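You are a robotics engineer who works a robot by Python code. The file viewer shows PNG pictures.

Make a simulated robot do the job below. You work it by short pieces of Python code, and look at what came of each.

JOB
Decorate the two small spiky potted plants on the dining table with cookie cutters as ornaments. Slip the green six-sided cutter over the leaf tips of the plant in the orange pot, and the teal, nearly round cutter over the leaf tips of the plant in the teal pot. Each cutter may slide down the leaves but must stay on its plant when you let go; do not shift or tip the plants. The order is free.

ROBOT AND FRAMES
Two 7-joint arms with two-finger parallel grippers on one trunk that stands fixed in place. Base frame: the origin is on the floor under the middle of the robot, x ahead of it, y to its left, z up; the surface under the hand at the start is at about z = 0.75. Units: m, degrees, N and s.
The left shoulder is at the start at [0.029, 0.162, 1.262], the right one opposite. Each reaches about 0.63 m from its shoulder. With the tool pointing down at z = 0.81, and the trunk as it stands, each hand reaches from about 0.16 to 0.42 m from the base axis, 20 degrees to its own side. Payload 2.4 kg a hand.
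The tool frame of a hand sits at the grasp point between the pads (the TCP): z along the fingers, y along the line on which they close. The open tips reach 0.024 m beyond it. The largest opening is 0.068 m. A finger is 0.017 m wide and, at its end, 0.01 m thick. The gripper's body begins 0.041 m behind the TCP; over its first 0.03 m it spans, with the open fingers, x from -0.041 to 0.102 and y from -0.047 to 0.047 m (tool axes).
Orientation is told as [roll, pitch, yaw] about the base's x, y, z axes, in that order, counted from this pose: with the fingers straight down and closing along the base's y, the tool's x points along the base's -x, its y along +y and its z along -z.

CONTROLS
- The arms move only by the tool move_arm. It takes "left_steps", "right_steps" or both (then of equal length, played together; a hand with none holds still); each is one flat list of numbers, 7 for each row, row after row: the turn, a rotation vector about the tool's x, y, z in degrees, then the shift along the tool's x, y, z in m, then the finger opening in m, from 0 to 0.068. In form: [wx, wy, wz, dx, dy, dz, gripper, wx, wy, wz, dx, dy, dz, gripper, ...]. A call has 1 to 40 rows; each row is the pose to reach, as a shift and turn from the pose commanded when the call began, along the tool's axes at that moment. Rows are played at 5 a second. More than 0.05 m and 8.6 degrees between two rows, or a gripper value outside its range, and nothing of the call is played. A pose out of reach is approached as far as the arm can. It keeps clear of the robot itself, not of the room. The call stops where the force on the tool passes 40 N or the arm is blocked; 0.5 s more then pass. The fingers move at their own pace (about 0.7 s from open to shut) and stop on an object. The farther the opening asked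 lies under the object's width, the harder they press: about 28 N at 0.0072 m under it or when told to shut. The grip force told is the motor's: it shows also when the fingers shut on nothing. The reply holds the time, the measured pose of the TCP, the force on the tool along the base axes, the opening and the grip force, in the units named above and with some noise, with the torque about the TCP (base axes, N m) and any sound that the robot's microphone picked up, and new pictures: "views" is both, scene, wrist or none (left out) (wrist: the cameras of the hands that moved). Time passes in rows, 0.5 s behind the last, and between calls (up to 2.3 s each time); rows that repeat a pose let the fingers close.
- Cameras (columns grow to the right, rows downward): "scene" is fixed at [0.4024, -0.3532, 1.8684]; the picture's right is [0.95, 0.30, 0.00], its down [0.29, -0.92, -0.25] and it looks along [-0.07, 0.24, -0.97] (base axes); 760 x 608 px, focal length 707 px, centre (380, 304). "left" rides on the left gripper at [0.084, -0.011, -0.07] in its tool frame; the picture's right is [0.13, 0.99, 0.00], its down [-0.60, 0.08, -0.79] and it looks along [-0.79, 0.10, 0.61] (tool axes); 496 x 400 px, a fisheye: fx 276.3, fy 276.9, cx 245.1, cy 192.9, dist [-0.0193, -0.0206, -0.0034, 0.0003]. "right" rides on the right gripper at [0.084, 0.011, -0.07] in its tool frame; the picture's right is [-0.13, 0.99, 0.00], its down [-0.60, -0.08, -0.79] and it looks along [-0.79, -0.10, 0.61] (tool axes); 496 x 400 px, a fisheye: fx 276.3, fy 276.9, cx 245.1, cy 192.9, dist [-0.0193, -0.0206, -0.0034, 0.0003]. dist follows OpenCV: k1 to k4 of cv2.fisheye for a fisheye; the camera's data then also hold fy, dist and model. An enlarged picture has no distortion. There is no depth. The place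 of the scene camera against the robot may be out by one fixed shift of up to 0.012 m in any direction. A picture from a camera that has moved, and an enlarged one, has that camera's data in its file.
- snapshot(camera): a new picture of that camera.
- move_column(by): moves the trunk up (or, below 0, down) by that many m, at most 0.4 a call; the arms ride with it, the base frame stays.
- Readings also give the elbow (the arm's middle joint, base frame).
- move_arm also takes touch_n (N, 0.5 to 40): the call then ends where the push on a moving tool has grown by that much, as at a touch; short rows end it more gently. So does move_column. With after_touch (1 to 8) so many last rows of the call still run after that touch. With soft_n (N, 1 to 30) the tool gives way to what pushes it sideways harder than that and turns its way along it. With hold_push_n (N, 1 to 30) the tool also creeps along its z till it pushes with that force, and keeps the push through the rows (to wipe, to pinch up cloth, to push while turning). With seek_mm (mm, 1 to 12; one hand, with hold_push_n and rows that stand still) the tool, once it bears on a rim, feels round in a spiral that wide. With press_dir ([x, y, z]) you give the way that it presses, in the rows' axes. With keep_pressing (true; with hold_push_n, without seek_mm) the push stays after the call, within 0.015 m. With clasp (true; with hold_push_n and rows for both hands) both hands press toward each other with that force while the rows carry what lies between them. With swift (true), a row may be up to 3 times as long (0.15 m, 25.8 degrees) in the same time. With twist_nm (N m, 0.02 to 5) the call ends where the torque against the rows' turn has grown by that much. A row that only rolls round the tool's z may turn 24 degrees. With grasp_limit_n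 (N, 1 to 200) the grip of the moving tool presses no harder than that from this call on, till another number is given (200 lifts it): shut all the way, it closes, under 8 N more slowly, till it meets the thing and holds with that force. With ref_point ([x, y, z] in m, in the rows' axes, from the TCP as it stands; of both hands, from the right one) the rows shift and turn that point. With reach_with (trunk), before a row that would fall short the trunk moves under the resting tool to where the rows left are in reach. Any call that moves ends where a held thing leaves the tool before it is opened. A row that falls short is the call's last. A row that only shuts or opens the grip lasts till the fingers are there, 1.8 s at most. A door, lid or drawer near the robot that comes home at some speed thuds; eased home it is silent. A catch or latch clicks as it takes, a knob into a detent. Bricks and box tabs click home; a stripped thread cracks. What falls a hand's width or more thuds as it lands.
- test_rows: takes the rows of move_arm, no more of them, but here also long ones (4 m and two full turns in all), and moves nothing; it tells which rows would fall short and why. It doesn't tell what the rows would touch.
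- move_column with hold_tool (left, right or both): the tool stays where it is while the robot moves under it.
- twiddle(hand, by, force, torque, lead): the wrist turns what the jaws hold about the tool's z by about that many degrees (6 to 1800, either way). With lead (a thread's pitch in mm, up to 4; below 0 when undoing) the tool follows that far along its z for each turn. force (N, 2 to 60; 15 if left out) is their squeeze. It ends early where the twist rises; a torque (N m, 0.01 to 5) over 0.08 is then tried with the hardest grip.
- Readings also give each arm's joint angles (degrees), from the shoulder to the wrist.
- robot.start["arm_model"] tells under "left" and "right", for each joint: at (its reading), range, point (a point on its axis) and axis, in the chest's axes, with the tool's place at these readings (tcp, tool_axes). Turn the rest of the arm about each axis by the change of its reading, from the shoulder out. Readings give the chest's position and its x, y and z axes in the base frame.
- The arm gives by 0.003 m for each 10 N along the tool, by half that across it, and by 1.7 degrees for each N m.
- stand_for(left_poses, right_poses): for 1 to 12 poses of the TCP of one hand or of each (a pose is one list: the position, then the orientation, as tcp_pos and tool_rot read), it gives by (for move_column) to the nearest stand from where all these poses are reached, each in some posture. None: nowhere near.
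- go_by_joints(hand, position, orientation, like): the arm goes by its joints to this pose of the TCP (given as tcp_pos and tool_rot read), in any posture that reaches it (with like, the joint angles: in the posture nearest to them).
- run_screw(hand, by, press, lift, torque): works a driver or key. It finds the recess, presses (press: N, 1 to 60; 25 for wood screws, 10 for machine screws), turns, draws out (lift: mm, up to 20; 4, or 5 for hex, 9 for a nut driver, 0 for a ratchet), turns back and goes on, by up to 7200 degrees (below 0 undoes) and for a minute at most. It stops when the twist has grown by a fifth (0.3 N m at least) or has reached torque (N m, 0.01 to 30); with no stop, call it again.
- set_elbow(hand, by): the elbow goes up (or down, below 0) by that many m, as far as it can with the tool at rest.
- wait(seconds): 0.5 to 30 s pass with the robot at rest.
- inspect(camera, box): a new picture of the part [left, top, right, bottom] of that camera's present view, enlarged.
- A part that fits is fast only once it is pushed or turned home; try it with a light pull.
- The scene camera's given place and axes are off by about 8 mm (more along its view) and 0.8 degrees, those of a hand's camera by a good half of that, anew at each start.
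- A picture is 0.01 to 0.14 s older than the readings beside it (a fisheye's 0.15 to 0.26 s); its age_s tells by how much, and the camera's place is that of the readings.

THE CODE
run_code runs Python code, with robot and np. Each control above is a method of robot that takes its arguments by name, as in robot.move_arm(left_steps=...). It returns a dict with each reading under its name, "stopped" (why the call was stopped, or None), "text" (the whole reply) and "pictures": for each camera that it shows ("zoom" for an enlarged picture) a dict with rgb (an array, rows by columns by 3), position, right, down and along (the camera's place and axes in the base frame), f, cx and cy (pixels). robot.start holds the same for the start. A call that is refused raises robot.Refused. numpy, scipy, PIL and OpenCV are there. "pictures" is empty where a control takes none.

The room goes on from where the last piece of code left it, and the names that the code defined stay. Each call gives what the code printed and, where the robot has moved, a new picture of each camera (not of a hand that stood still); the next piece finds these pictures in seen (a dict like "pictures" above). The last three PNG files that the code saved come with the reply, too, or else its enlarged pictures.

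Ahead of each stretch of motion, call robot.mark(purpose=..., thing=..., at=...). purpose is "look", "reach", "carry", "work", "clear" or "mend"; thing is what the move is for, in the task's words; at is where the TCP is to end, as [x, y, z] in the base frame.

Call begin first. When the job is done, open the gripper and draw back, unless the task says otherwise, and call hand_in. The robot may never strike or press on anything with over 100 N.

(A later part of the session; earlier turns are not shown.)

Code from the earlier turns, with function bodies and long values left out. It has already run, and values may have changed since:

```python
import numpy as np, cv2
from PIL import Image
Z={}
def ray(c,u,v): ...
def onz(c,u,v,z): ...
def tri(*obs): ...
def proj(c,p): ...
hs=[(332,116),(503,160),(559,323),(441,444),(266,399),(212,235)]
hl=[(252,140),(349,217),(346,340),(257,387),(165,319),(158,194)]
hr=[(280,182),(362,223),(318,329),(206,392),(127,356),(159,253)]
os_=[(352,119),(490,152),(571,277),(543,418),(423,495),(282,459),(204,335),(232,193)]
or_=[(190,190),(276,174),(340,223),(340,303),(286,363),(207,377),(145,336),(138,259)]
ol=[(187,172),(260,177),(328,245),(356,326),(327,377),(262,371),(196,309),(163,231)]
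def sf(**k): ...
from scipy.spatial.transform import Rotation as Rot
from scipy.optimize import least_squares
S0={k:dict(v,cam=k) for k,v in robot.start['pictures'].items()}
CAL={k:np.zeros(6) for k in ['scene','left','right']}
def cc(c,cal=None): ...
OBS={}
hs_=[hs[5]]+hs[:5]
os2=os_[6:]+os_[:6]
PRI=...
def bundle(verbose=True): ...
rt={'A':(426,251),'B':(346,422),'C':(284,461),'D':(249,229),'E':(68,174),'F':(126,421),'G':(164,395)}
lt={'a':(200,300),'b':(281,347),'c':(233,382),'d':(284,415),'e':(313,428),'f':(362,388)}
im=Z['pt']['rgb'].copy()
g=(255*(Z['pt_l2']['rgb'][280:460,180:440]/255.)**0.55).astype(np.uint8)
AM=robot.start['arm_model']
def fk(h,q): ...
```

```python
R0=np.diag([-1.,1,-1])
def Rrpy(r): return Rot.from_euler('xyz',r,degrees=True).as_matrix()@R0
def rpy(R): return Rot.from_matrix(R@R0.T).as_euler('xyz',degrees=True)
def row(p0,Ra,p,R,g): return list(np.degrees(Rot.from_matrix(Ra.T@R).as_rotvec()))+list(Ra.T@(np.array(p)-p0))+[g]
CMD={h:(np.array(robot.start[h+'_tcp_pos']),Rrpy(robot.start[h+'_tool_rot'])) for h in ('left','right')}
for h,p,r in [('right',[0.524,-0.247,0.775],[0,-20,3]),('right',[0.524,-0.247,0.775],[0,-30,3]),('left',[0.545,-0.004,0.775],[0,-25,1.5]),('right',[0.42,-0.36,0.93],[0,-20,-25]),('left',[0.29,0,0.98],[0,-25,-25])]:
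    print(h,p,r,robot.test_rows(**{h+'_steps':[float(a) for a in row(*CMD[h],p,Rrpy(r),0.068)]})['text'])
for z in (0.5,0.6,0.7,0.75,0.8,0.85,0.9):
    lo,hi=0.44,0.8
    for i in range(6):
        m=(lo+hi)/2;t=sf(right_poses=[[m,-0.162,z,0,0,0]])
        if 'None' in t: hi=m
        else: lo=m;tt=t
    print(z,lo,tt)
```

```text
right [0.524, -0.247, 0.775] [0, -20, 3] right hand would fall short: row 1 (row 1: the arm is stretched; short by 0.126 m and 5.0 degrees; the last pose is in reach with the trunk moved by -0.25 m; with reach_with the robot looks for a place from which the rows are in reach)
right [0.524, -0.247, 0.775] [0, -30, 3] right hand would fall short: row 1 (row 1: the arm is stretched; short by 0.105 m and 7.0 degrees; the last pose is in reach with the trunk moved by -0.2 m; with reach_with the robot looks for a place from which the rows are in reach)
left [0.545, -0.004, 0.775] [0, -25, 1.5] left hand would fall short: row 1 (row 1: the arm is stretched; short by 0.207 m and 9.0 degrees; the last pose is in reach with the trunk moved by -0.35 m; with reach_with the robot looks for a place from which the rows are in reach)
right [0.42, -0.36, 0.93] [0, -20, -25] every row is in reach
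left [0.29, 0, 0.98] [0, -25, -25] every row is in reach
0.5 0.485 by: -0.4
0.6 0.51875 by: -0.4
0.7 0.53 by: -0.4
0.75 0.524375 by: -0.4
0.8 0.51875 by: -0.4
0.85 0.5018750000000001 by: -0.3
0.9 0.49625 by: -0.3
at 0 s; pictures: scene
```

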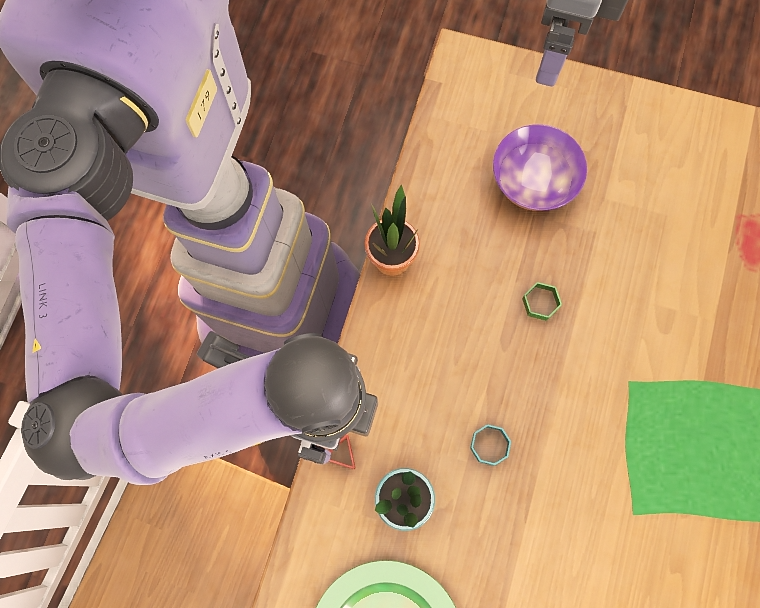

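```python
from scipy.interpolate import CubicSpline, PchipInterpolator
from scipy.spatial.transform import Slerp
ST=dict(robot.start)
def pose(h): return np.array(ST[h+'_tcp_pos']),Rrpy(ST[h+'_tool_rot'])
def test(h,p,r): return robot.test_rows(**{h+'_steps':[float(a) for a in row(*pose(h),p,Rrpy(r),0.068)]})['text']
for h,p,r in [('right',[0.539,-0.014,0.775],[0,-30,61.5]),('right',[0.540,-0.013,0.775],[0,-22,61.5]),('right',[0.533,-0.004,0.775],[0,-30,1.5]),('right',[0.518,-0.242,0.775],[0,-20,-42]),('right',[0.49,-0.22,1.22],[0,-20,-42]),('left',[0.34,0.24,1.30],[0,-15,-80])]:
    print(h,p,r,test(h,p,r))
OBS['TA'].append((Z['pt_l2'],362,388))
OBS['TB']=[(Z['pt'],481,227),(Z['pt_r2'],346,422),(Z['pt_l2'],324,419)]
OBS['TC']=[(Z['pt'],493,307),(Z['pt_r2'],284,461),(Z['pt_l2'],313,429)]
OBS['TD']=[(Z['pt'],296,244),(Z['pt_r2'],249,229),(Z['pt_l2'],279,346)]
OBS['TF']=[(Z['pt'],360,409),(Z['pt_r2'],133,411),(Z['pt_l2'],232,383)]
OBS['TG']=[(Z['pt'],436,491),(Z['pt_r2'],126,421),(Z['pt_l2'],284,415)]
OBS['O7']=[(Z['po2'],229,449),(Z['po_r2'],150,305)]
for n in ['TA','TB','TC','TD','TE','TF','TG','O7']: print(n,*tri(*[(cc(c),u,v) for c,u,v in OBS[n]]))
sc=cc(S0['scene'])
print('bowl',onz(sc,540,167,0.80),onz(sc,540,210,0.80),'edge',onz(sc,345,330,0.745),onz(sc,290,490,0.745),'tri',onz(sc,353,467,0.764),'chest front',onz(sc,245,100,1.1),onz(sc,235,60,1.2))
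```

```text
right [0.539, -0.014, 0.775] [0, -30, 61.5] right hand would fall short: row 1 (row 1: the arm is stretched; short by 0.157 m and 19.0 degrees; the last pose is in reach with the trunk moved by -0.35 m; with reach_with the robot looks for a place from which the rows are in reach)
right [0.54, -0.013, 0.775] [0, -22, 61.5] right hand would fall short: row 1 (row 1: the arm is stretched; short by 0.169 m and 19.0 degrees; the last pose is in reach with the trunk moved by -0.3 m; with reach_with the robot looks for a place from which the rows are in reach)
right [0.533, -0.004, 0.775] [0, -30, 1.5] right hand would fall short: row 1 (row 1: the arm is stretched; short by 0.131 m and 7.0 degrees; the last pose is in reach with the trunk moved by -0.25 m; with reach_with the robot looks for a place from which the rows are in reach)
right [0.518, -0.242, 0.775] [0, -20, -42] right hand would fall short: row 1 (row 1: the arm is stretched; short by 0.121 m and 12.0 degrees; the last pose is in reach with the trunk moved by -0.25 m; with reach_with the robot looks for a place from which the rows are in reach)
right [0.49, -0.22, 1.22] [0, -20, -42] every row is in reach
left [0.34, 0.24, 1.3] [0, -15, -80] every row is in reach
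TA [ 0.4165 -0.3247  0.8987] [0.0004, 0.0001, 0.0003]
TB [ 0.4335 -0.3426  0.9272] [0.0003, 0.0004, 0.0006]
TC [ 0.4401 -0.3561  0.9268] [0.0001, 0.0005, 0.0004]
TD [ 0.4016 -0.3558  0.912 ] [0.0003, 0.0005, 0.0004]
TE [ 0.3867 -0.3855  0.9154] [0.0002, 0.0005, 0.0003]
TF [ 0.4208 -0.3807  0.9377] [0.0003, 0.0001, 0.0004]
TG [ 0.4397 -0.3916  0.9046] [0.0003, 0.0005, 0.0007]
O7 [ 0.2785 -0.0447  0.9279] [0.0003, 0.0003]
bowl [0.4832 0.2    0.8   ] [0.5009 0.1274 0.8   ] edge [ 0.2554 -0.1384  0.745 ] [ 0.2512 -0.4006  0.745 ] tri [ 0.334  -0.3402  0.764 ] chest front [0.1007 0.0278 1.1   ] [0.1142 0.0192 1.2   ]
at 0 s; pictures: scene
```

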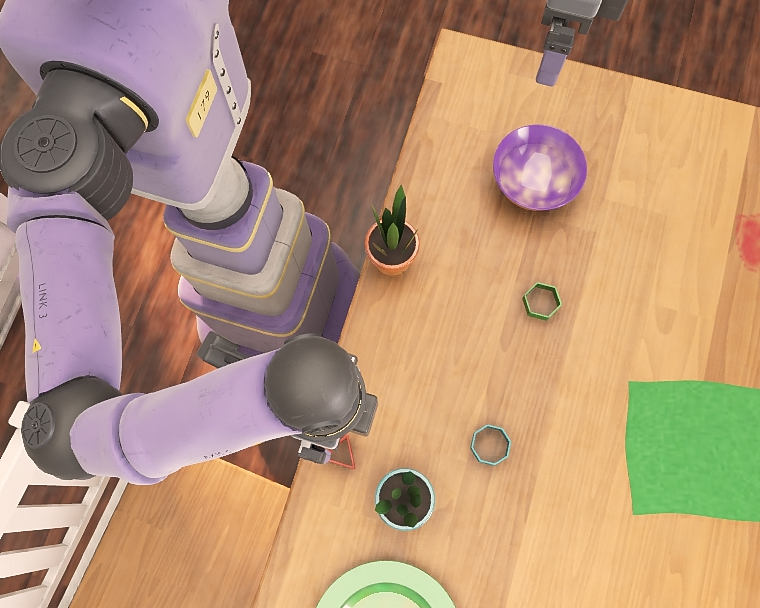

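```python
def path(h,wps,n=None,vs=0.032,va=6.5,g0=None):
    p0,Ra=pose(h)
    P=np.array([p0]+[w[0] for w in wps],float);E=np.array([ST[h+'_tool_rot']]+[w[1] for w in wps],float)
    G=np.array([wps[0][2] if g0 is None else g0]+[w[2] for w in wps],float)
    seg=[max(np.linalg.norm(P[i+1]-P[i])/vs,np.degrees(Rot.from_matrix(Rrpy(E[i]).T@Rrpy(E[i+1])).magnitude())/va,0.05) for i in range(len(wps))]
    s=np.r_[0,np.cumsum(seg)]
    if n is None: n=max(2,int(np.ceil(s[-1]*1.25))+1)
    t=(np.arange(n)+0.5)/n;v=np.minimum(1,np.minimum(t,1-t)/0.22);u=np.cumsum(v)/v.sum()*s[-1]
    fp,fe=PchipInterpolator(s,P),PchipInterpolator(s,E)
    rows=[]
    for a in u: rows+=row(p0,Ra,fp(a),Rrpy(fe(a)),np.interp(a,s,G))
    return [float(a) for a in rows]
def upd(r,show=True):
    ST.update({k:v for k,v in r.items() if k!='pictures'})
    if show: print(r['text'])
    return r
wr=[([0.490,-0.217,1.215],[0,-20,-42],0.068)];wl=[([0.35,0.25,1.29],[0,-15,-80],0.068)]
n=max(len(path('right',wr)),len(path('left',wl)))//7
rs,ls=path('right',wr,n),path('left',wl,n)
t=robot.test_rows(left_steps=ls,right_steps=rs)['text'];print(n,t)
if 'short' not in t:
    robot.mark(purpose='reach',thing='teal, nearly round cutter',at=[0.490,-0.217,0.995])
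    upd(robot.move_arm(left_steps=ls,right_steps=rs))
    upd(robot.move_column(by=-0.22))
```

```text
17 every row is in reach
time: 4.4
left_tcp_pos: [0.3458, 0.2505, 1.2875]
left_tool_rot: [-0.1, -14.9, -80.0]
left_force: [-0.1, 0.4, 0.1]
left_ft_torque: [0.0, -0.03, 0.0]
left_gripper_width: 0.068
left_gripper_force: 0.0
left_joint angles: [119.2, 59.7, -82.9, 83.4, 114.1, -111.6, -46.5]
left_elbow: [0.1553, 0.3583, 1.333]
right_tcp_pos: [0.4908, -0.2139, 1.2165]
right_tool_rot: [0.0, -20.1, -42.1]
right_force: [0.4, 0.6, -0.1]
right_ft_torque: [0.03, 0.0, 0.01]
right_gripper_width: 0.0682
right_gripper_force: 0.0
right_joint angles: [102.0, 29.3, -78.5, 57.8, 69.3, -100.8, 66.3]
right_elbow: [0.2459, -0.2562, 1.3066]
left joints allow a turn about the tool's z of: [120.0, -220.0]
right joints allow a turn about the tool's z of: [110.0, -240.0]
trunk travel left (down, up): [-0.475, 0.374]
chest position: [0.016, 0.0011, 1.2613]
chest axes: [[0.9991, 0.0, -0.0416], [0.0, 1.0, -0.0007], [0.0416, 0.0007, 0.9991]]
time: 7.7
left_tcp_pos: [0.3454, 0.2509, 1.068]
left_tool_rot: [-0.1, -14.9, -80.1]
left_force: [0.0, -0.3, 0.2]
left_ft_torque: [0.0, 0.02, -0.02]
left_gripper_width: 0.068
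left_gripper_force: 0.2
left_joint angles: [120.2, 63.7, -72.7, 91.0, 114.5, -115.4, -40.8]
left_elbow: [0.1707, 0.3669, 1.0937]
right_tcp_pos: [0.4908, -0.2152, 0.9962]
right_tool_rot: [-0.1, -20.1, -42.1]
right_force: [0.8, 0.4, -0.7]
right_ft_torque: [0.0, -0.02, -0.03]
right_gripper_width: 0.0682
right_gripper_force: 0.0
right_joint angles: [94.5, 30.6, -52.2, 71.8, 51.6, -116.1, 66.4]
right_elbow: [0.2742, -0.2632, 1.0422]
trunk travel left (down, up): [-0.255, 0.594]
chest position: [0.0421, 0.0001, 1.0433]
chest axes: [[0.9889, -0.0001, -0.1485], [0.0, 1.0, -0.0007], [0.1485, 0.0007, 0.9889]]
at 8 s; pictures: scene, right, left
```

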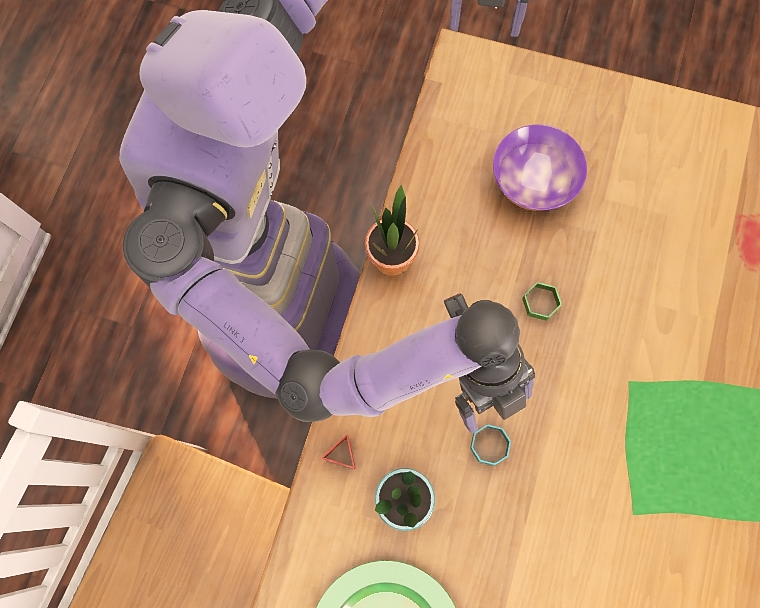

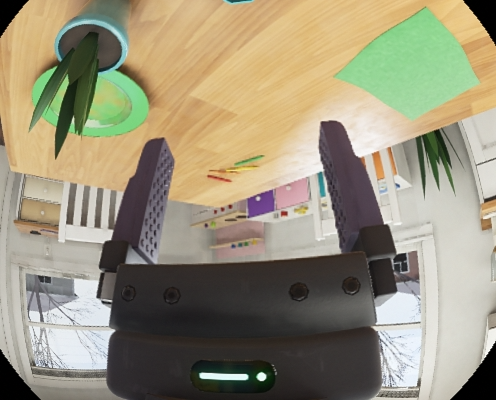

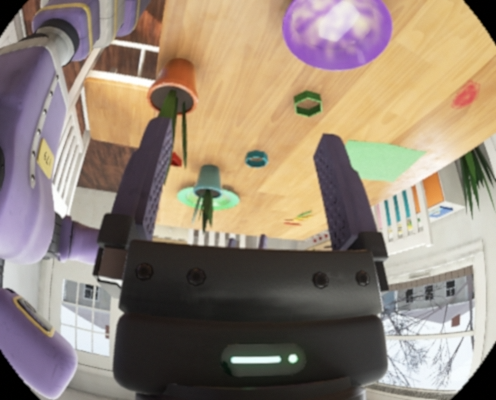

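```python
def zoom(n,c,b):
    r=robot.inspect(camera=c,box=[int(a) for a in b]); Z[n]=dict(r['pictures']['zoom'],cam=c); return Z[n]
def overlay(n,pts,fn,scale=2,gamma=0.7):
    c=cc(Z[n]);im=(255*(Z[n]['rgb']/255.)**gamma).astype(np.uint8);im=cv2.resize(im,None,fx=scale,fy=scale,interpolation=cv2.INTER_CUBIC)
    for k,p in pts.items():
        q=proj(c,p)*scale
        if abs(q).max()<5000:
            q=tuple(int(round(a)) for a in q);cv2.circle(im,q,2,(255,0,0),-1);cv2.putText(im,k,(q[0]+4,q[1]-4),0,0.45,(0,0,255))
    Image.fromarray(im).save(fn)
PT=bundle(False)
zoom('t2','right',[15,20,135,170]);overlay('t2',PT,'a.png')
zoom('o2','left',[140,80,210,180]);overlay('o2',PT,'b.png')
zoom('c2','right',[200,0,280,10]);overlay('c2',PT,'c.png')
print(test('right',[0.518,-0.242,0.775],[0,-20,-42]))
print(test('right',[0.516,-0.240,0.775],[0,-25,-42]))
print(test('right',[0.540,-0.013,0.775],[0,-25,61.5]))
print(test('right',[0.415,-0.355,0.99],[0,-25,-25]))
```

```text
scene [-0.0011  0.0028  0.0122] [ 0.2481 -0.9136  0.5774]
left [ 0.0001  0.0018 -0.0004] [ 0.1605  0.1386 -0.088 ]
right [-0.0001 -0.0011  0.    ] [-0.618  -0.0467 -0.0801]
every row is in reach
every row is in reach
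right hand would fall short: row 1 (row 1: the arm is stretched; short by 0.01 m and 3.0 degrees; the last pose is in reach with the trunk moved by -0.15 m; with reach_with the robot looks for a place from which the rows are in reach)
every row is in reach
at 8 s; pictures: scene, a.png, b.png, c.png
```

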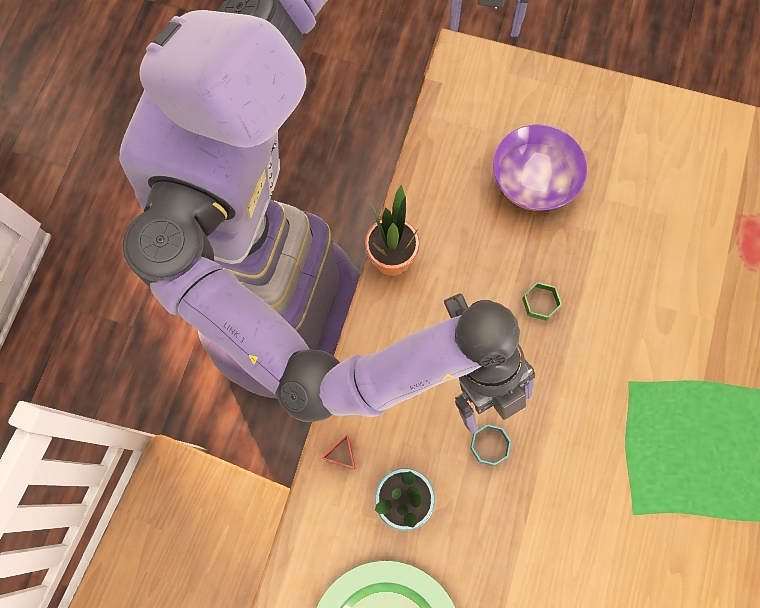

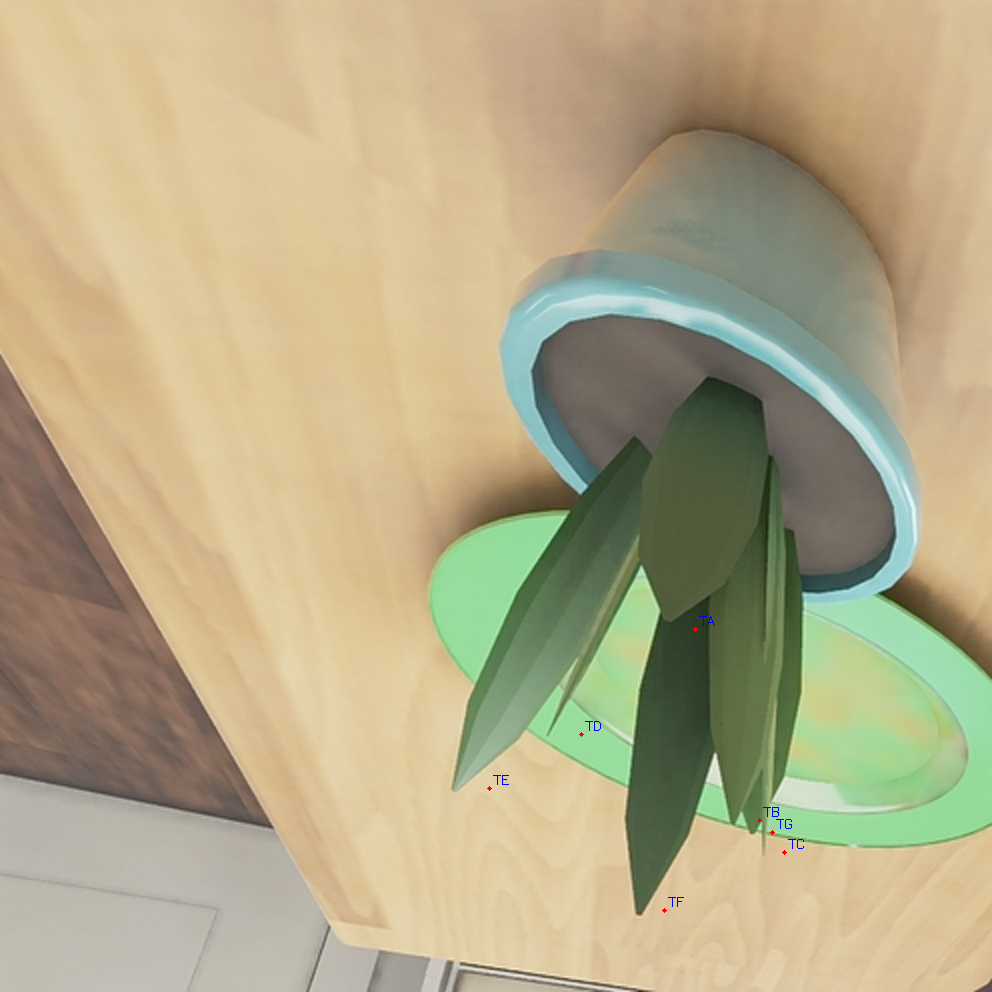

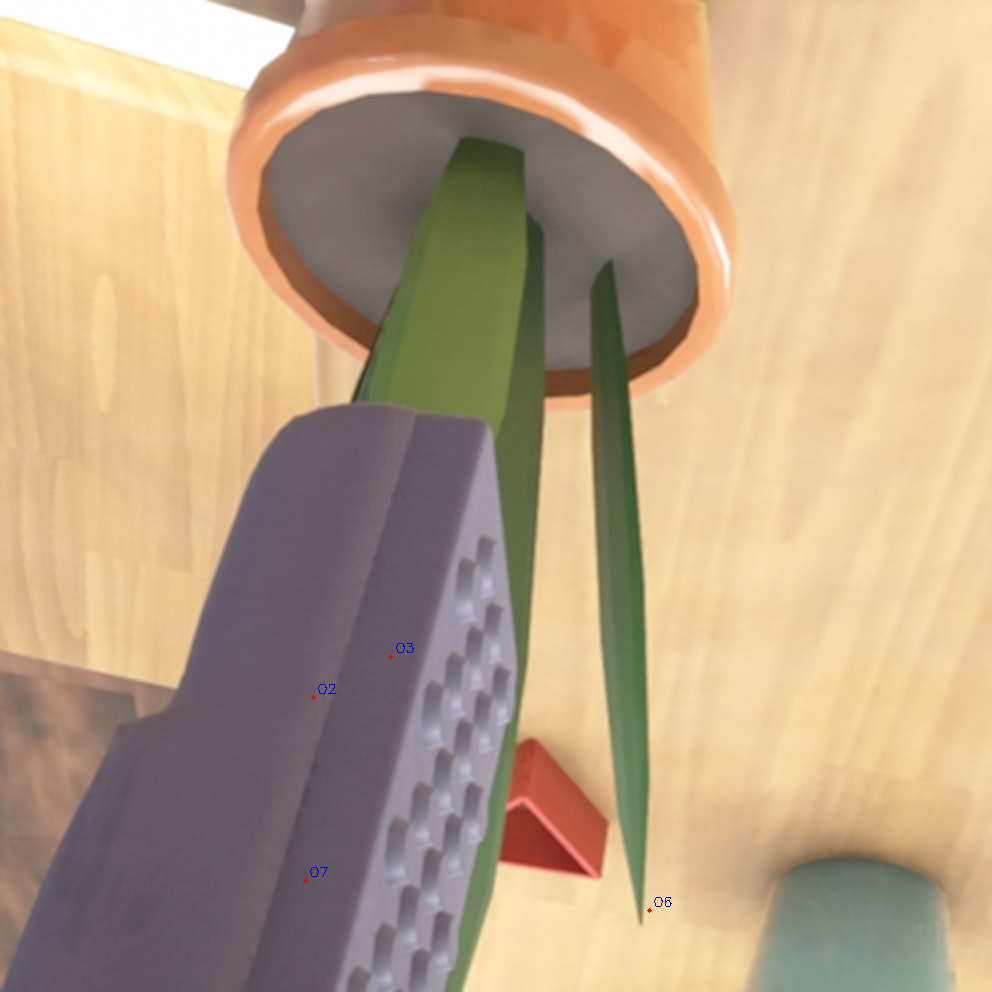

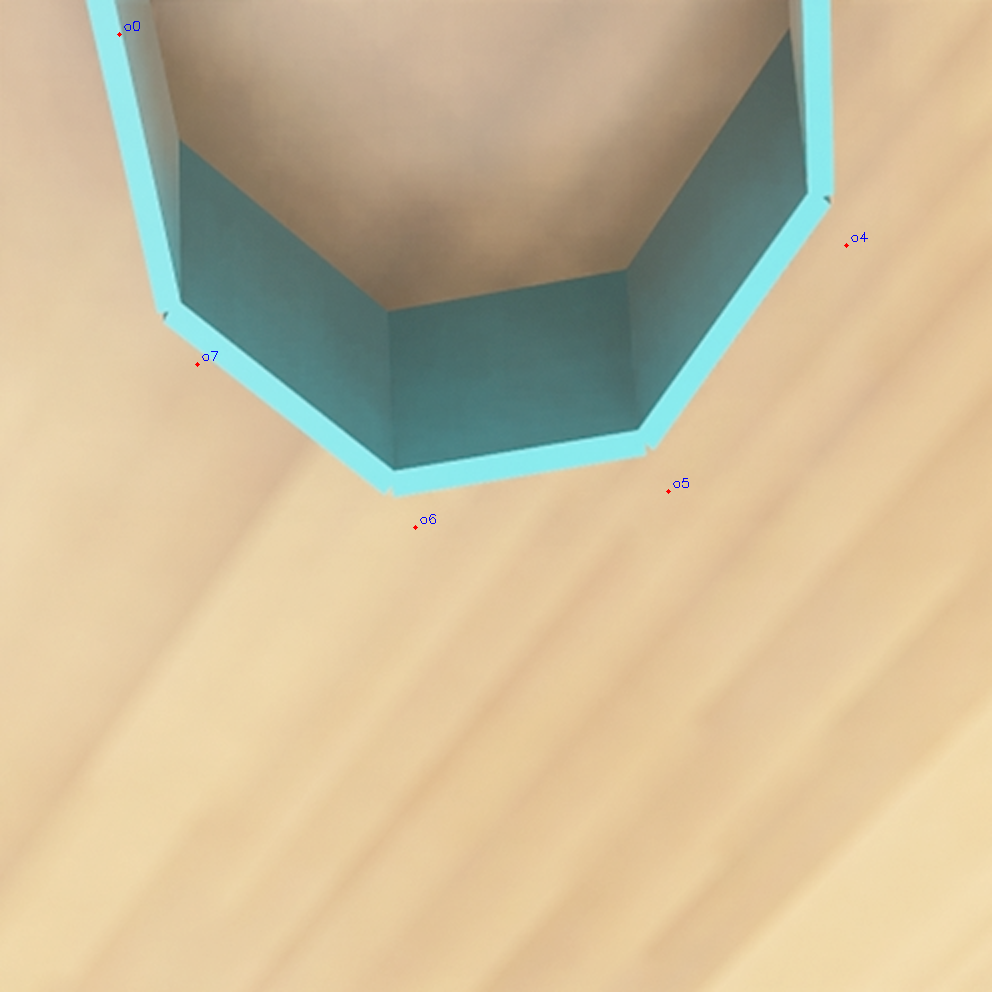

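```python
def add(n,d,scale=2):
    for k,(u,v) in d.items(): OBS.setdefault(k,[]).append((Z[n],u/scale,v/scale))
add('t2',dict(TA=(668,621),TD=(548,736),TE=(453,791),TF=(638,914),TB=(733,823),TG=(751,833),TC=(764,856)))
add('o2',dict(O6=(641,925)))
add('c2',dict(o7=(165,319),o6=(391,494),o5=(649,452),o4=(830,200)))
PT=bundle(False)
zoom('h2','left',[288,85,328,122]);overlay('h2',PT,'a.png')
zoom('o3','left',[145,130,200,200]);overlay('o3',PT,'b.png')
zoom('t3','left',[180,180,230,240]);overlay('t3',PT,'c.png')
```

```text
scene [-0.0009  0.0052  0.0192] [ 0.5804 -0.8653  0.518 ]
left [ 0.0004  0.0023 -0.0001] [ 0.2159  0.2439 -0.0027]
right [ 0.0016 -0.0011  0.0018] [-0.5718  0.2755  0.1017]
at 8 s; pictures: a.png, b.png, c.png
```

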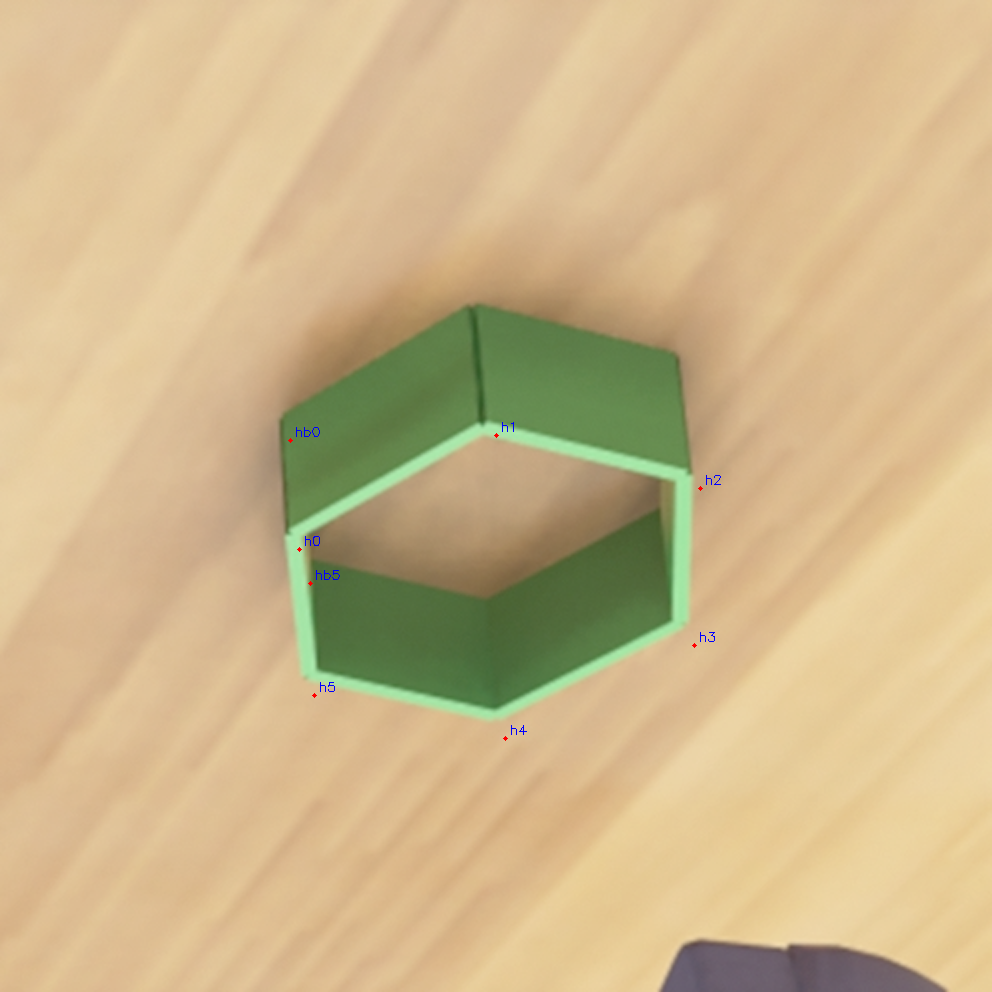

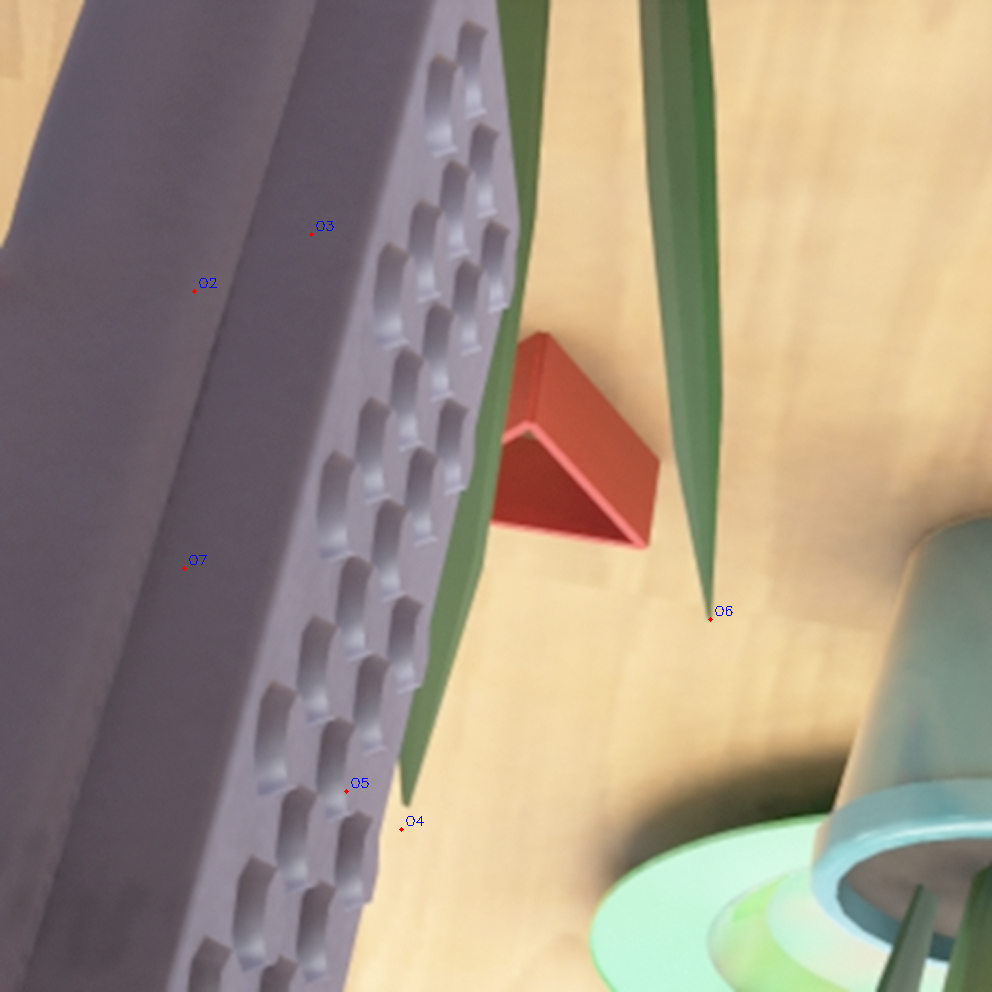

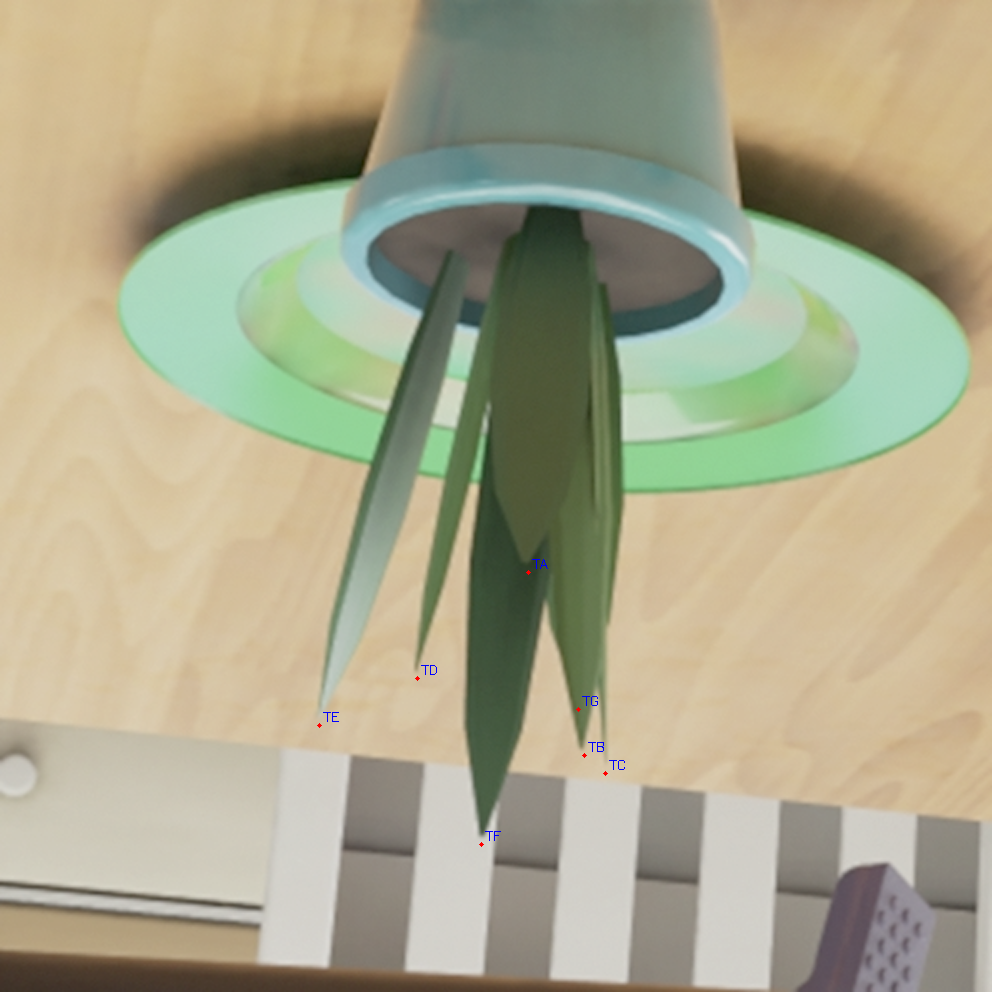

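```python
add('h2',dict(h0=(287,533),h1=(483,422),h2=(691,473),h3=(686,627),h4=(496,720),h5=(304,677),hb0=(281,418)))
add('o3',dict(O4=(406,807)))
add('t3',dict(TA=(527,565),TB=(582,749),TC=(605,767),TD=(417,671),TE=(320,717),TF=(482,837)))
PT=bundle(True)
oc=np.array([PT['o%d'%i] for i in range(8)]);hc=np.array([PT['h%d'%i] for i in range(6)])
for Q,k in((oc,8),(hc,6)):
    d=Q-Q.mean(0);print(Q.mean(0),np.linalg.norm(d,axis=1).mean(),np.degrees(np.angle(((d[:,0]+1j*d[:,1])**k).sum())/k))
zoom('f1','right',[130,110,360,260])
```

```text
scene [-0.0022  0.0077  0.0184] [ 0.7058 -0.8827  0.5423]
left [-0.002   0.003  -0.0016] [0.2838 0.4001 0.2761]
right [-0.0001 -0.0024  0.0018] [-0.4606  0.3361  0.177 ]
h0 [ 0.5122 -0.0024  0.7679] [0.0001, 0.0003, 0.0002, 0.0004]
h1 [0.5265 0.0241 0.7676] [0.0002, 0.0005, 0.0001, 0.0004]
h2 [0.5564 0.0246 0.7674] [0.0003, 0.0004, 0.0003, 0.0001]
h3 [ 0.5718 -0.0007  0.7681] [0.0001, 0.0003, 0.0002, 0.0]
h4 [ 0.5576 -0.0269  0.7679] [0.0, 0.0003, 0.0002, 0.0002]
h5 [ 0.5278 -0.0278  0.7679] [0.0, 0.0002, 0.0001, 0.0003]
o0 [ 0.4943 -0.2562  0.7678] [0.0002, 0.0002, 0.0002]
o1 [ 0.4929 -0.2331  0.767 ] [0.0001, 0.0002, 0.0003]
o2 [ 0.5081 -0.2161  0.7682] [0.0001, 0.0001, 0.0002]
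o3 [ 0.531  -0.2147  0.7676] [0.0002, 0.0002, 0.0004]
o4 [ 0.548  -0.23    0.7675] [0.0001, 0.0003, 0.0003, 0.0001]
o5 [ 0.5492 -0.2528  0.7678] [0.0001, 0.0002, 0.0002, 0.0001]
o6 [ 0.5341 -0.27    0.7669] [0.0001, 0.0007, 0.0004, 0.0002]
o7 [ 0.5114 -0.2711  0.7676] [0.0002, 0.0003, 0.0001, 0.0001]
hb0 [ 0.5122 -0.0025  0.7482] [0.0002, 0.0004, 0.0003, 0.0004]
hb5 [ 0.5281 -0.0277  0.7481] [0.0002, 0.0002]
ob0 [ 0.4938 -0.256   0.7493] [0.0004, 0.0002, 0.0003]
ob1 [ 0.4926 -0.233   0.7486] [0.0002, 0.0001, 0.0001]
O1 [ 0.2678 -0.0114  0.9875] [0.0, 0.0]
O3 [0.2917 0.048  0.9387] [0.0, 0.0]
O4 [0.3066 0.0161 0.98  ] [0.0002, 0.0003, 0.0002]
O5 [ 0.2997 -0.0193  0.963 ] [0.0, 0.0]
O6 [ 0.333  -0.01    0.9425] [0.0003, 0.0003, 0.0001]
O2 [0.2792 0.0135 0.927 ] [0.0, 0.0]
TA [ 0.4147 -0.3207  0.9005] [0.0005, 0.0001, 0.0006, 0.0004, 0.0003]
TE [ 0.385  -0.3807  0.9179] [0.0002, 0.0004, 0.0001, 0.0004, 0.0005]
TB [ 0.4312 -0.3385  0.9298] [0.0004, 0.0002, 0.0003, 0.0001, 0.0001]
TC [ 0.438  -0.3518  0.9291] [0.0003, 0.0002, 0.0004, 0.0003, 0.0003]
TD [ 0.3997 -0.3515  0.9146] [0.0003, 0.0002, 0.0003, 0.0002, 0.0004]
TF [ 0.4188 -0.3762  0.9396] [0.0003, 0.0003, 0.0004, 0.0, 0.0003]
TG [ 0.4374 -0.3866  0.9069] [0.0003, 0.0004, 0.0005, 0.0001]
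O7 [ 0.2776 -0.0431  0.9294] [0.0004, 0.0004]
[ 0.5211 -0.243   0.7675] 0.02988219962696606 -19.161185022498582
[ 0.542  -0.0015  0.7678] 0.02984852987738266 1.4673538172043015
at 8 s; pictures: 146_zoom.png
```

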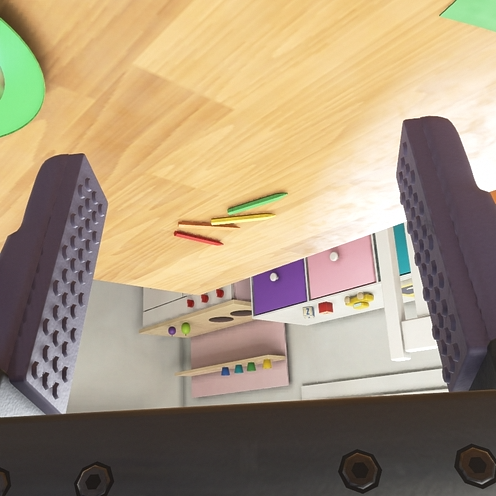

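```python
p,R=pose('right')
print([proj(cc(Z['f1']),p+R@np.array([0.0085,s*0.034,0.024])) for s in(-1,1)])
def dirv(a): return np.array([np.cos(np.radians(a)),np.sin(np.radians(a)),0])
def go(h,wps,show=True,n=None,vs=0.032,va=6.5,g0=None,**k):
    rows=path(h,wps,n,vs,va,g0)
    t=robot.test_rows(**{h+'_steps':rows})['text']
    if 'short' in t: print('NOT PLAYED',t);return None
    return upd(robot.move_arm(**{h+'_steps':rows},**k),show)
G1=np.r_[oc.mean(0)[:2],0.779]-0.006*dirv(-41.7);E1=[0,-20,-41.7]
robot.mark(purpose='reach',thing='teal, nearly round cutter',at=[float(a) for a in G1])
go('right',[(G1+[0,0,0.028],E1,0.068)])
zoom('c3','right',[150,60,340,200]);overlay('c3',PT,'a.png')
```

```text
[array([ 87.1102, 153.8811]), array([398.3585, 121.4997])]
time: 10.7
left_tcp_pos: [0.3459, 0.2498, 1.0681]
left_tool_rot: [-0.2, -14.9, -80.1]
left_force: [0.1, -0.3, 0.3]
left_ft_torque: [-0.02, -0.02, 0.0]
left_gripper_width: 0.068
left_gripper_force: 0.0
left_joint angles: [120.2, 63.7, -72.6, 91.2, 114.6, -115.4, -40.6]
left_elbow: [0.1707, 0.3669, 1.0937]
right_tcp_pos: [0.5146, -0.2394, 0.8052]
right_tool_rot: [0.0, -20.1, -41.6]
right_force: [-0.4, 0.0, -0.6]
right_ft_torque: [0.01, 0.01, 0.04]
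right_gripper_width: 0.0682
right_gripper_force: 0.1
right_joint angles: [74.7, 33.2, -63.3, 63.2, 48.1, -84.1, 67.2]
right_elbow: [0.2548, -0.2717, 0.962]
right joints allow a turn about the tool's z of: [150.0, -240.0]
trunk travel left (down, up): [-0.255, 0.594]
chest position: [0.0423, 0.0, 1.0431]
chest axes: [[0.9889, -0.0001, -0.1488], [0.0, 1.0, -0.0006], [0.1488, 0.0006, 0.9889]]
at 11 s; pictures: scene, right, a.png
```

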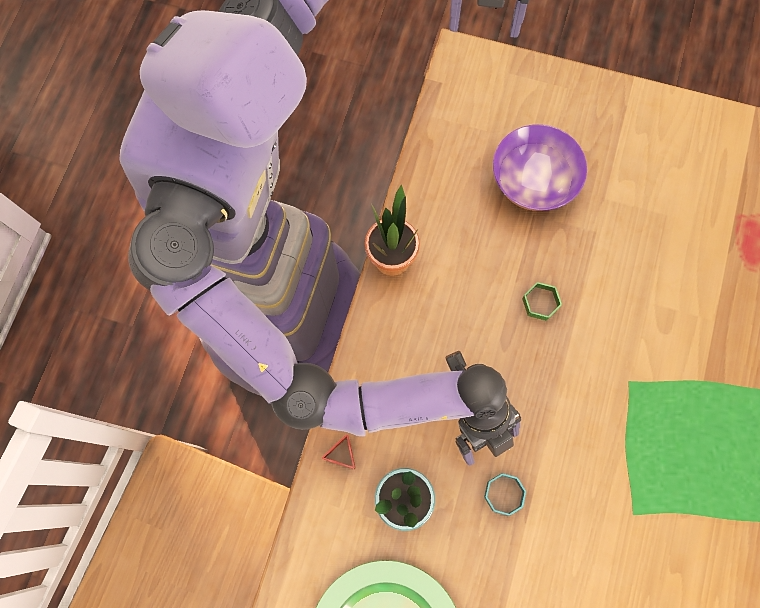

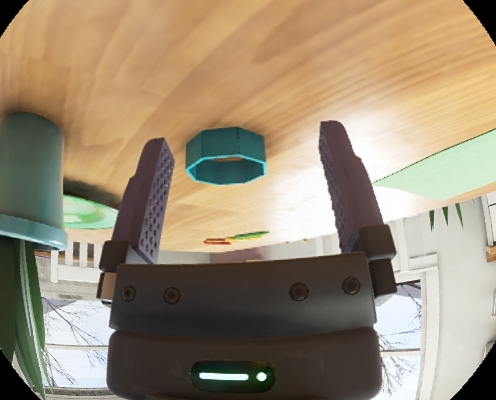

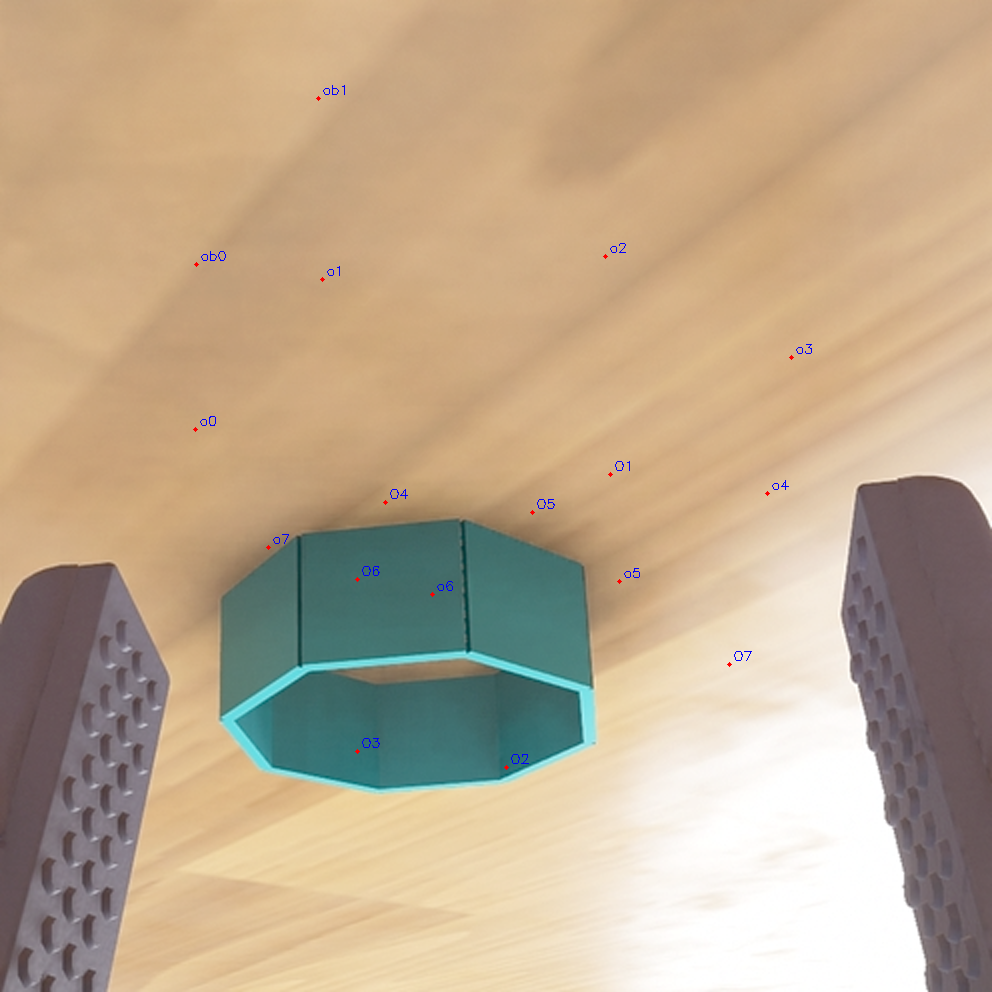

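```python
zoom('oct2','scene',[472,462,537,527])
zoom('chk','scene',[345,175,575,335]);overlay('chk',{k:v for k,v in PT.items() if k[0] in 'hO'},'b.png',scale=1.5)
zoom('chk2','scene',[360,455,450,545]);overlay('chk2',{k:v for k,v in PT.items() if k[0] in 'T'},'c.png',scale=1)
Image.fromarray(Z['oct2']['rgb']).save('a.png')
c3=[(220,718),(301,667),(468,652),(593,688),(595,743),(505,783),(379,793),(263,770)]
Q=np.array([onz(cc(Z['c3']),u/2,v/2,0.7677) for u,v in c3]);print(Q,Q.mean(0),np.linalg.norm(Q-Q.mean(0),axis=1))
```

```text
[[ 0.5321 -0.3177  0.7677]
 [ 0.5318 -0.2957  0.7677]
 [ 0.5473 -0.2788  0.7677]
 [ 0.5701 -0.2775  0.7677]
 [ 0.5866 -0.2931  0.7677]
 [ 0.5875 -0.316   0.7677]
 [ 0.5723 -0.3325  0.7677]
 [ 0.5492 -0.3335  0.7677]] [ 0.5596 -0.3056  0.7677] [0.0301 0.0295 0.0295 0.03   0.0298 0.0298 0.0297 0.0298]
at 11 s; pictures: b.png, c.png, a.png
```

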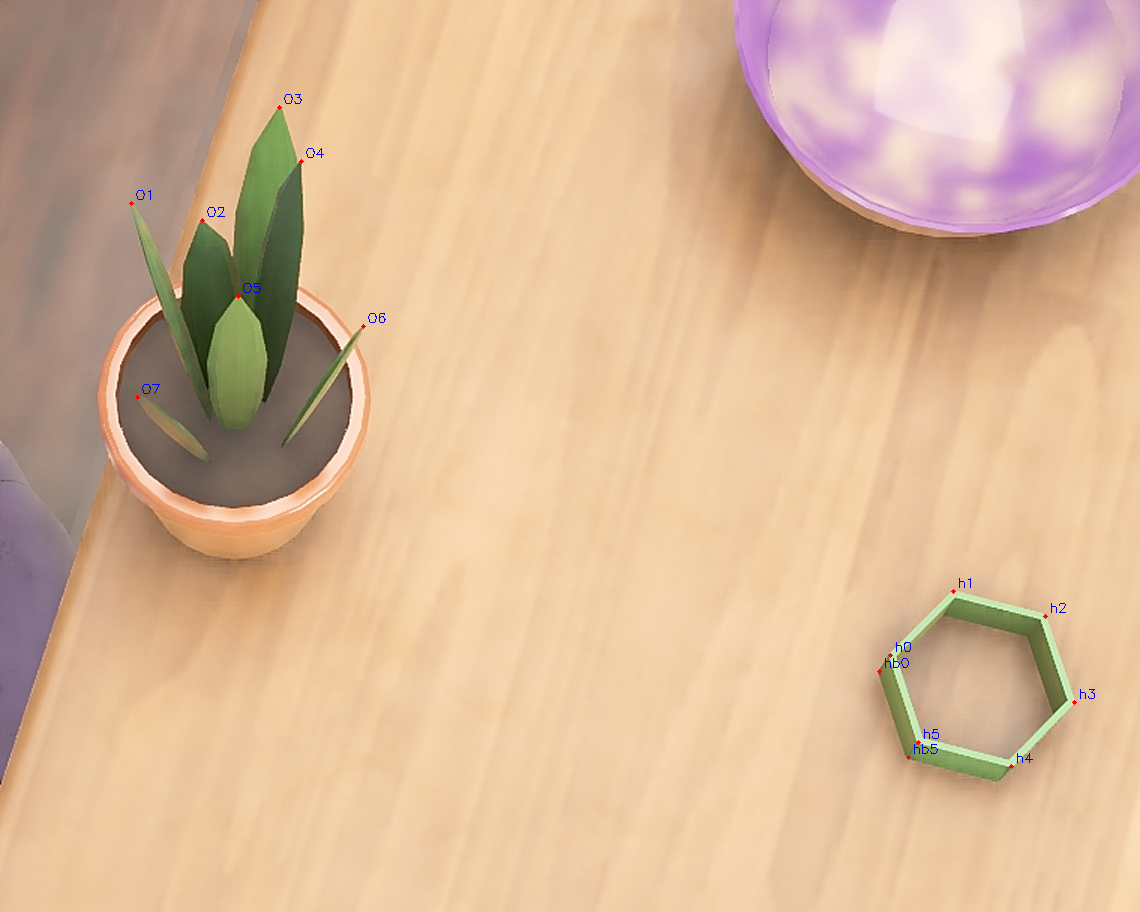

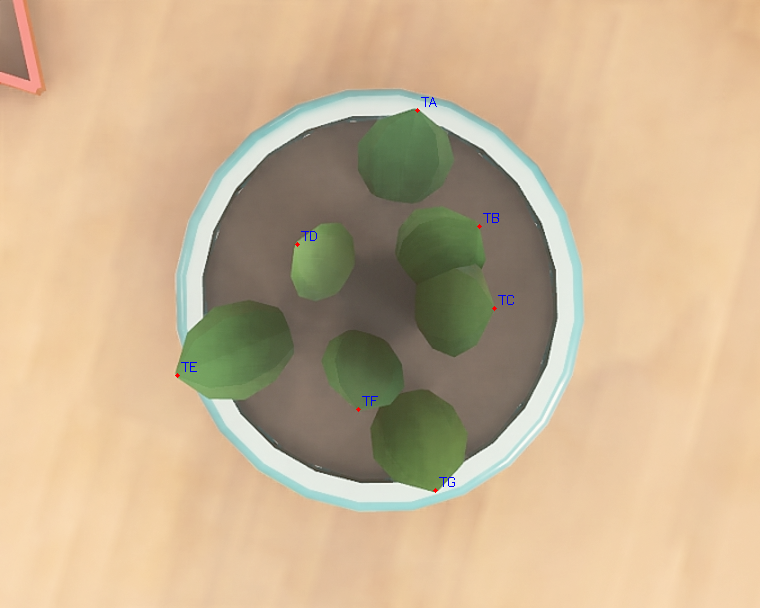

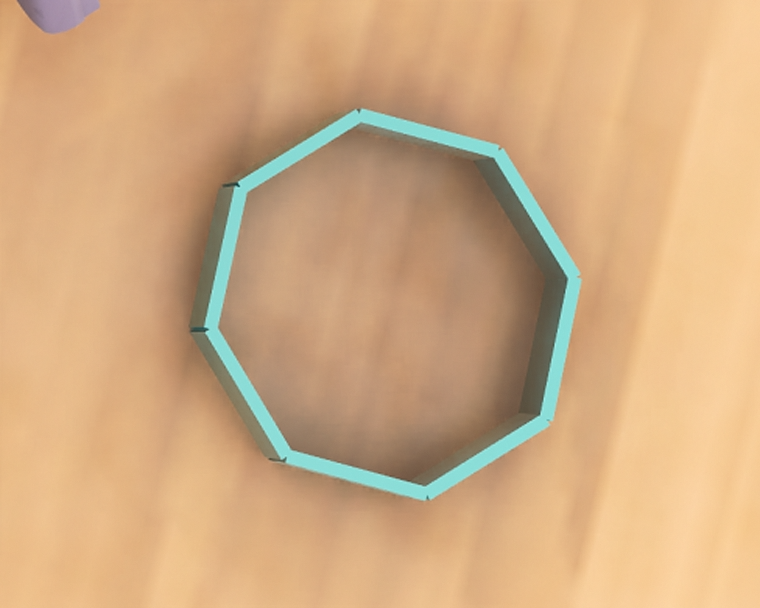

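```python
s2=[(206,330),(237,185),(359,108),(501,146),(581,276),(552,423),(427,501),(284,462)]
for i in range(8): OBS['n%d'%i]=[(Z['oct2'],*s2[i]),(Z['c3'],c3[i][0]/2,c3[i][1]/2)]
OBS['nb0']=[(Z['oct2'],190,330),(Z['c3'],222/2,599/2)];OBS['nb1']=[(Z['oct2'],222,185),(Z['c3'],299/2,535/2)]
PT=bundle(False)
oc=np.array([PT['n%d'%i] for i in range(8)]);d=oc-oc.mean(0);print(oc.mean(0),np.linalg.norm(d,axis=1).mean(),np.degrees(np.angle(((d[:,0]+1j*d[:,1])**8).sum())/8),PT['nb0'],PT['nb1'])
for pit in(-20,-25,-28):
    G1=np.r_[oc.mean(0)[:2],0.779]-0.007*dirv(-42);print(pit,G1,test('right',G1,[0,pit,-42]))
    print(np.linalg.norm(G1-0.166*Rrpy([0,pit,-42])[:,2]-np.array([0.056,-0.162,1.041])))
```

```text
scene [-0.002   0.0078  0.0183] [ 0.7188 -0.8903  0.5464]
left [-0.002   0.0031 -0.0016] [0.2883 0.3985 0.2805]
right [-0.0001 -0.0023  0.0018] [-0.4552  0.3428  0.1888]
[ 0.5601 -0.3063  0.7674] 0.0300244126544126 -20.082384417445315 [ 0.5329 -0.319   0.7474] [ 0.5319 -0.2957  0.7475]
-20 [ 0.5549 -0.3016  0.779 ] right hand would fall short: row 1 (row 1: the arm is stretched; short by 0.02 m and 0.0 degrees; the last pose is in reach with the trunk moved by -0.05 m; with reach_with the robot looks for a place from which the rows are in reach)
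0.47970444614472335
-25 [ 0.5549 -0.3016  0.779 ] right hand would fall short: row 1 (row 1: the arm is stretched; short by 0.008 m and 0.0 degrees; the last pose is in reach with the trunk moved by -0.15 m; with reach_with the robot looks for a place from which the rows are in reach)
0.4696812625803588
-28 [ 0.5549 -0.3016  0.779 ] every row is in reach
0.4641255919062489
at 11 s; pictures: scene
```

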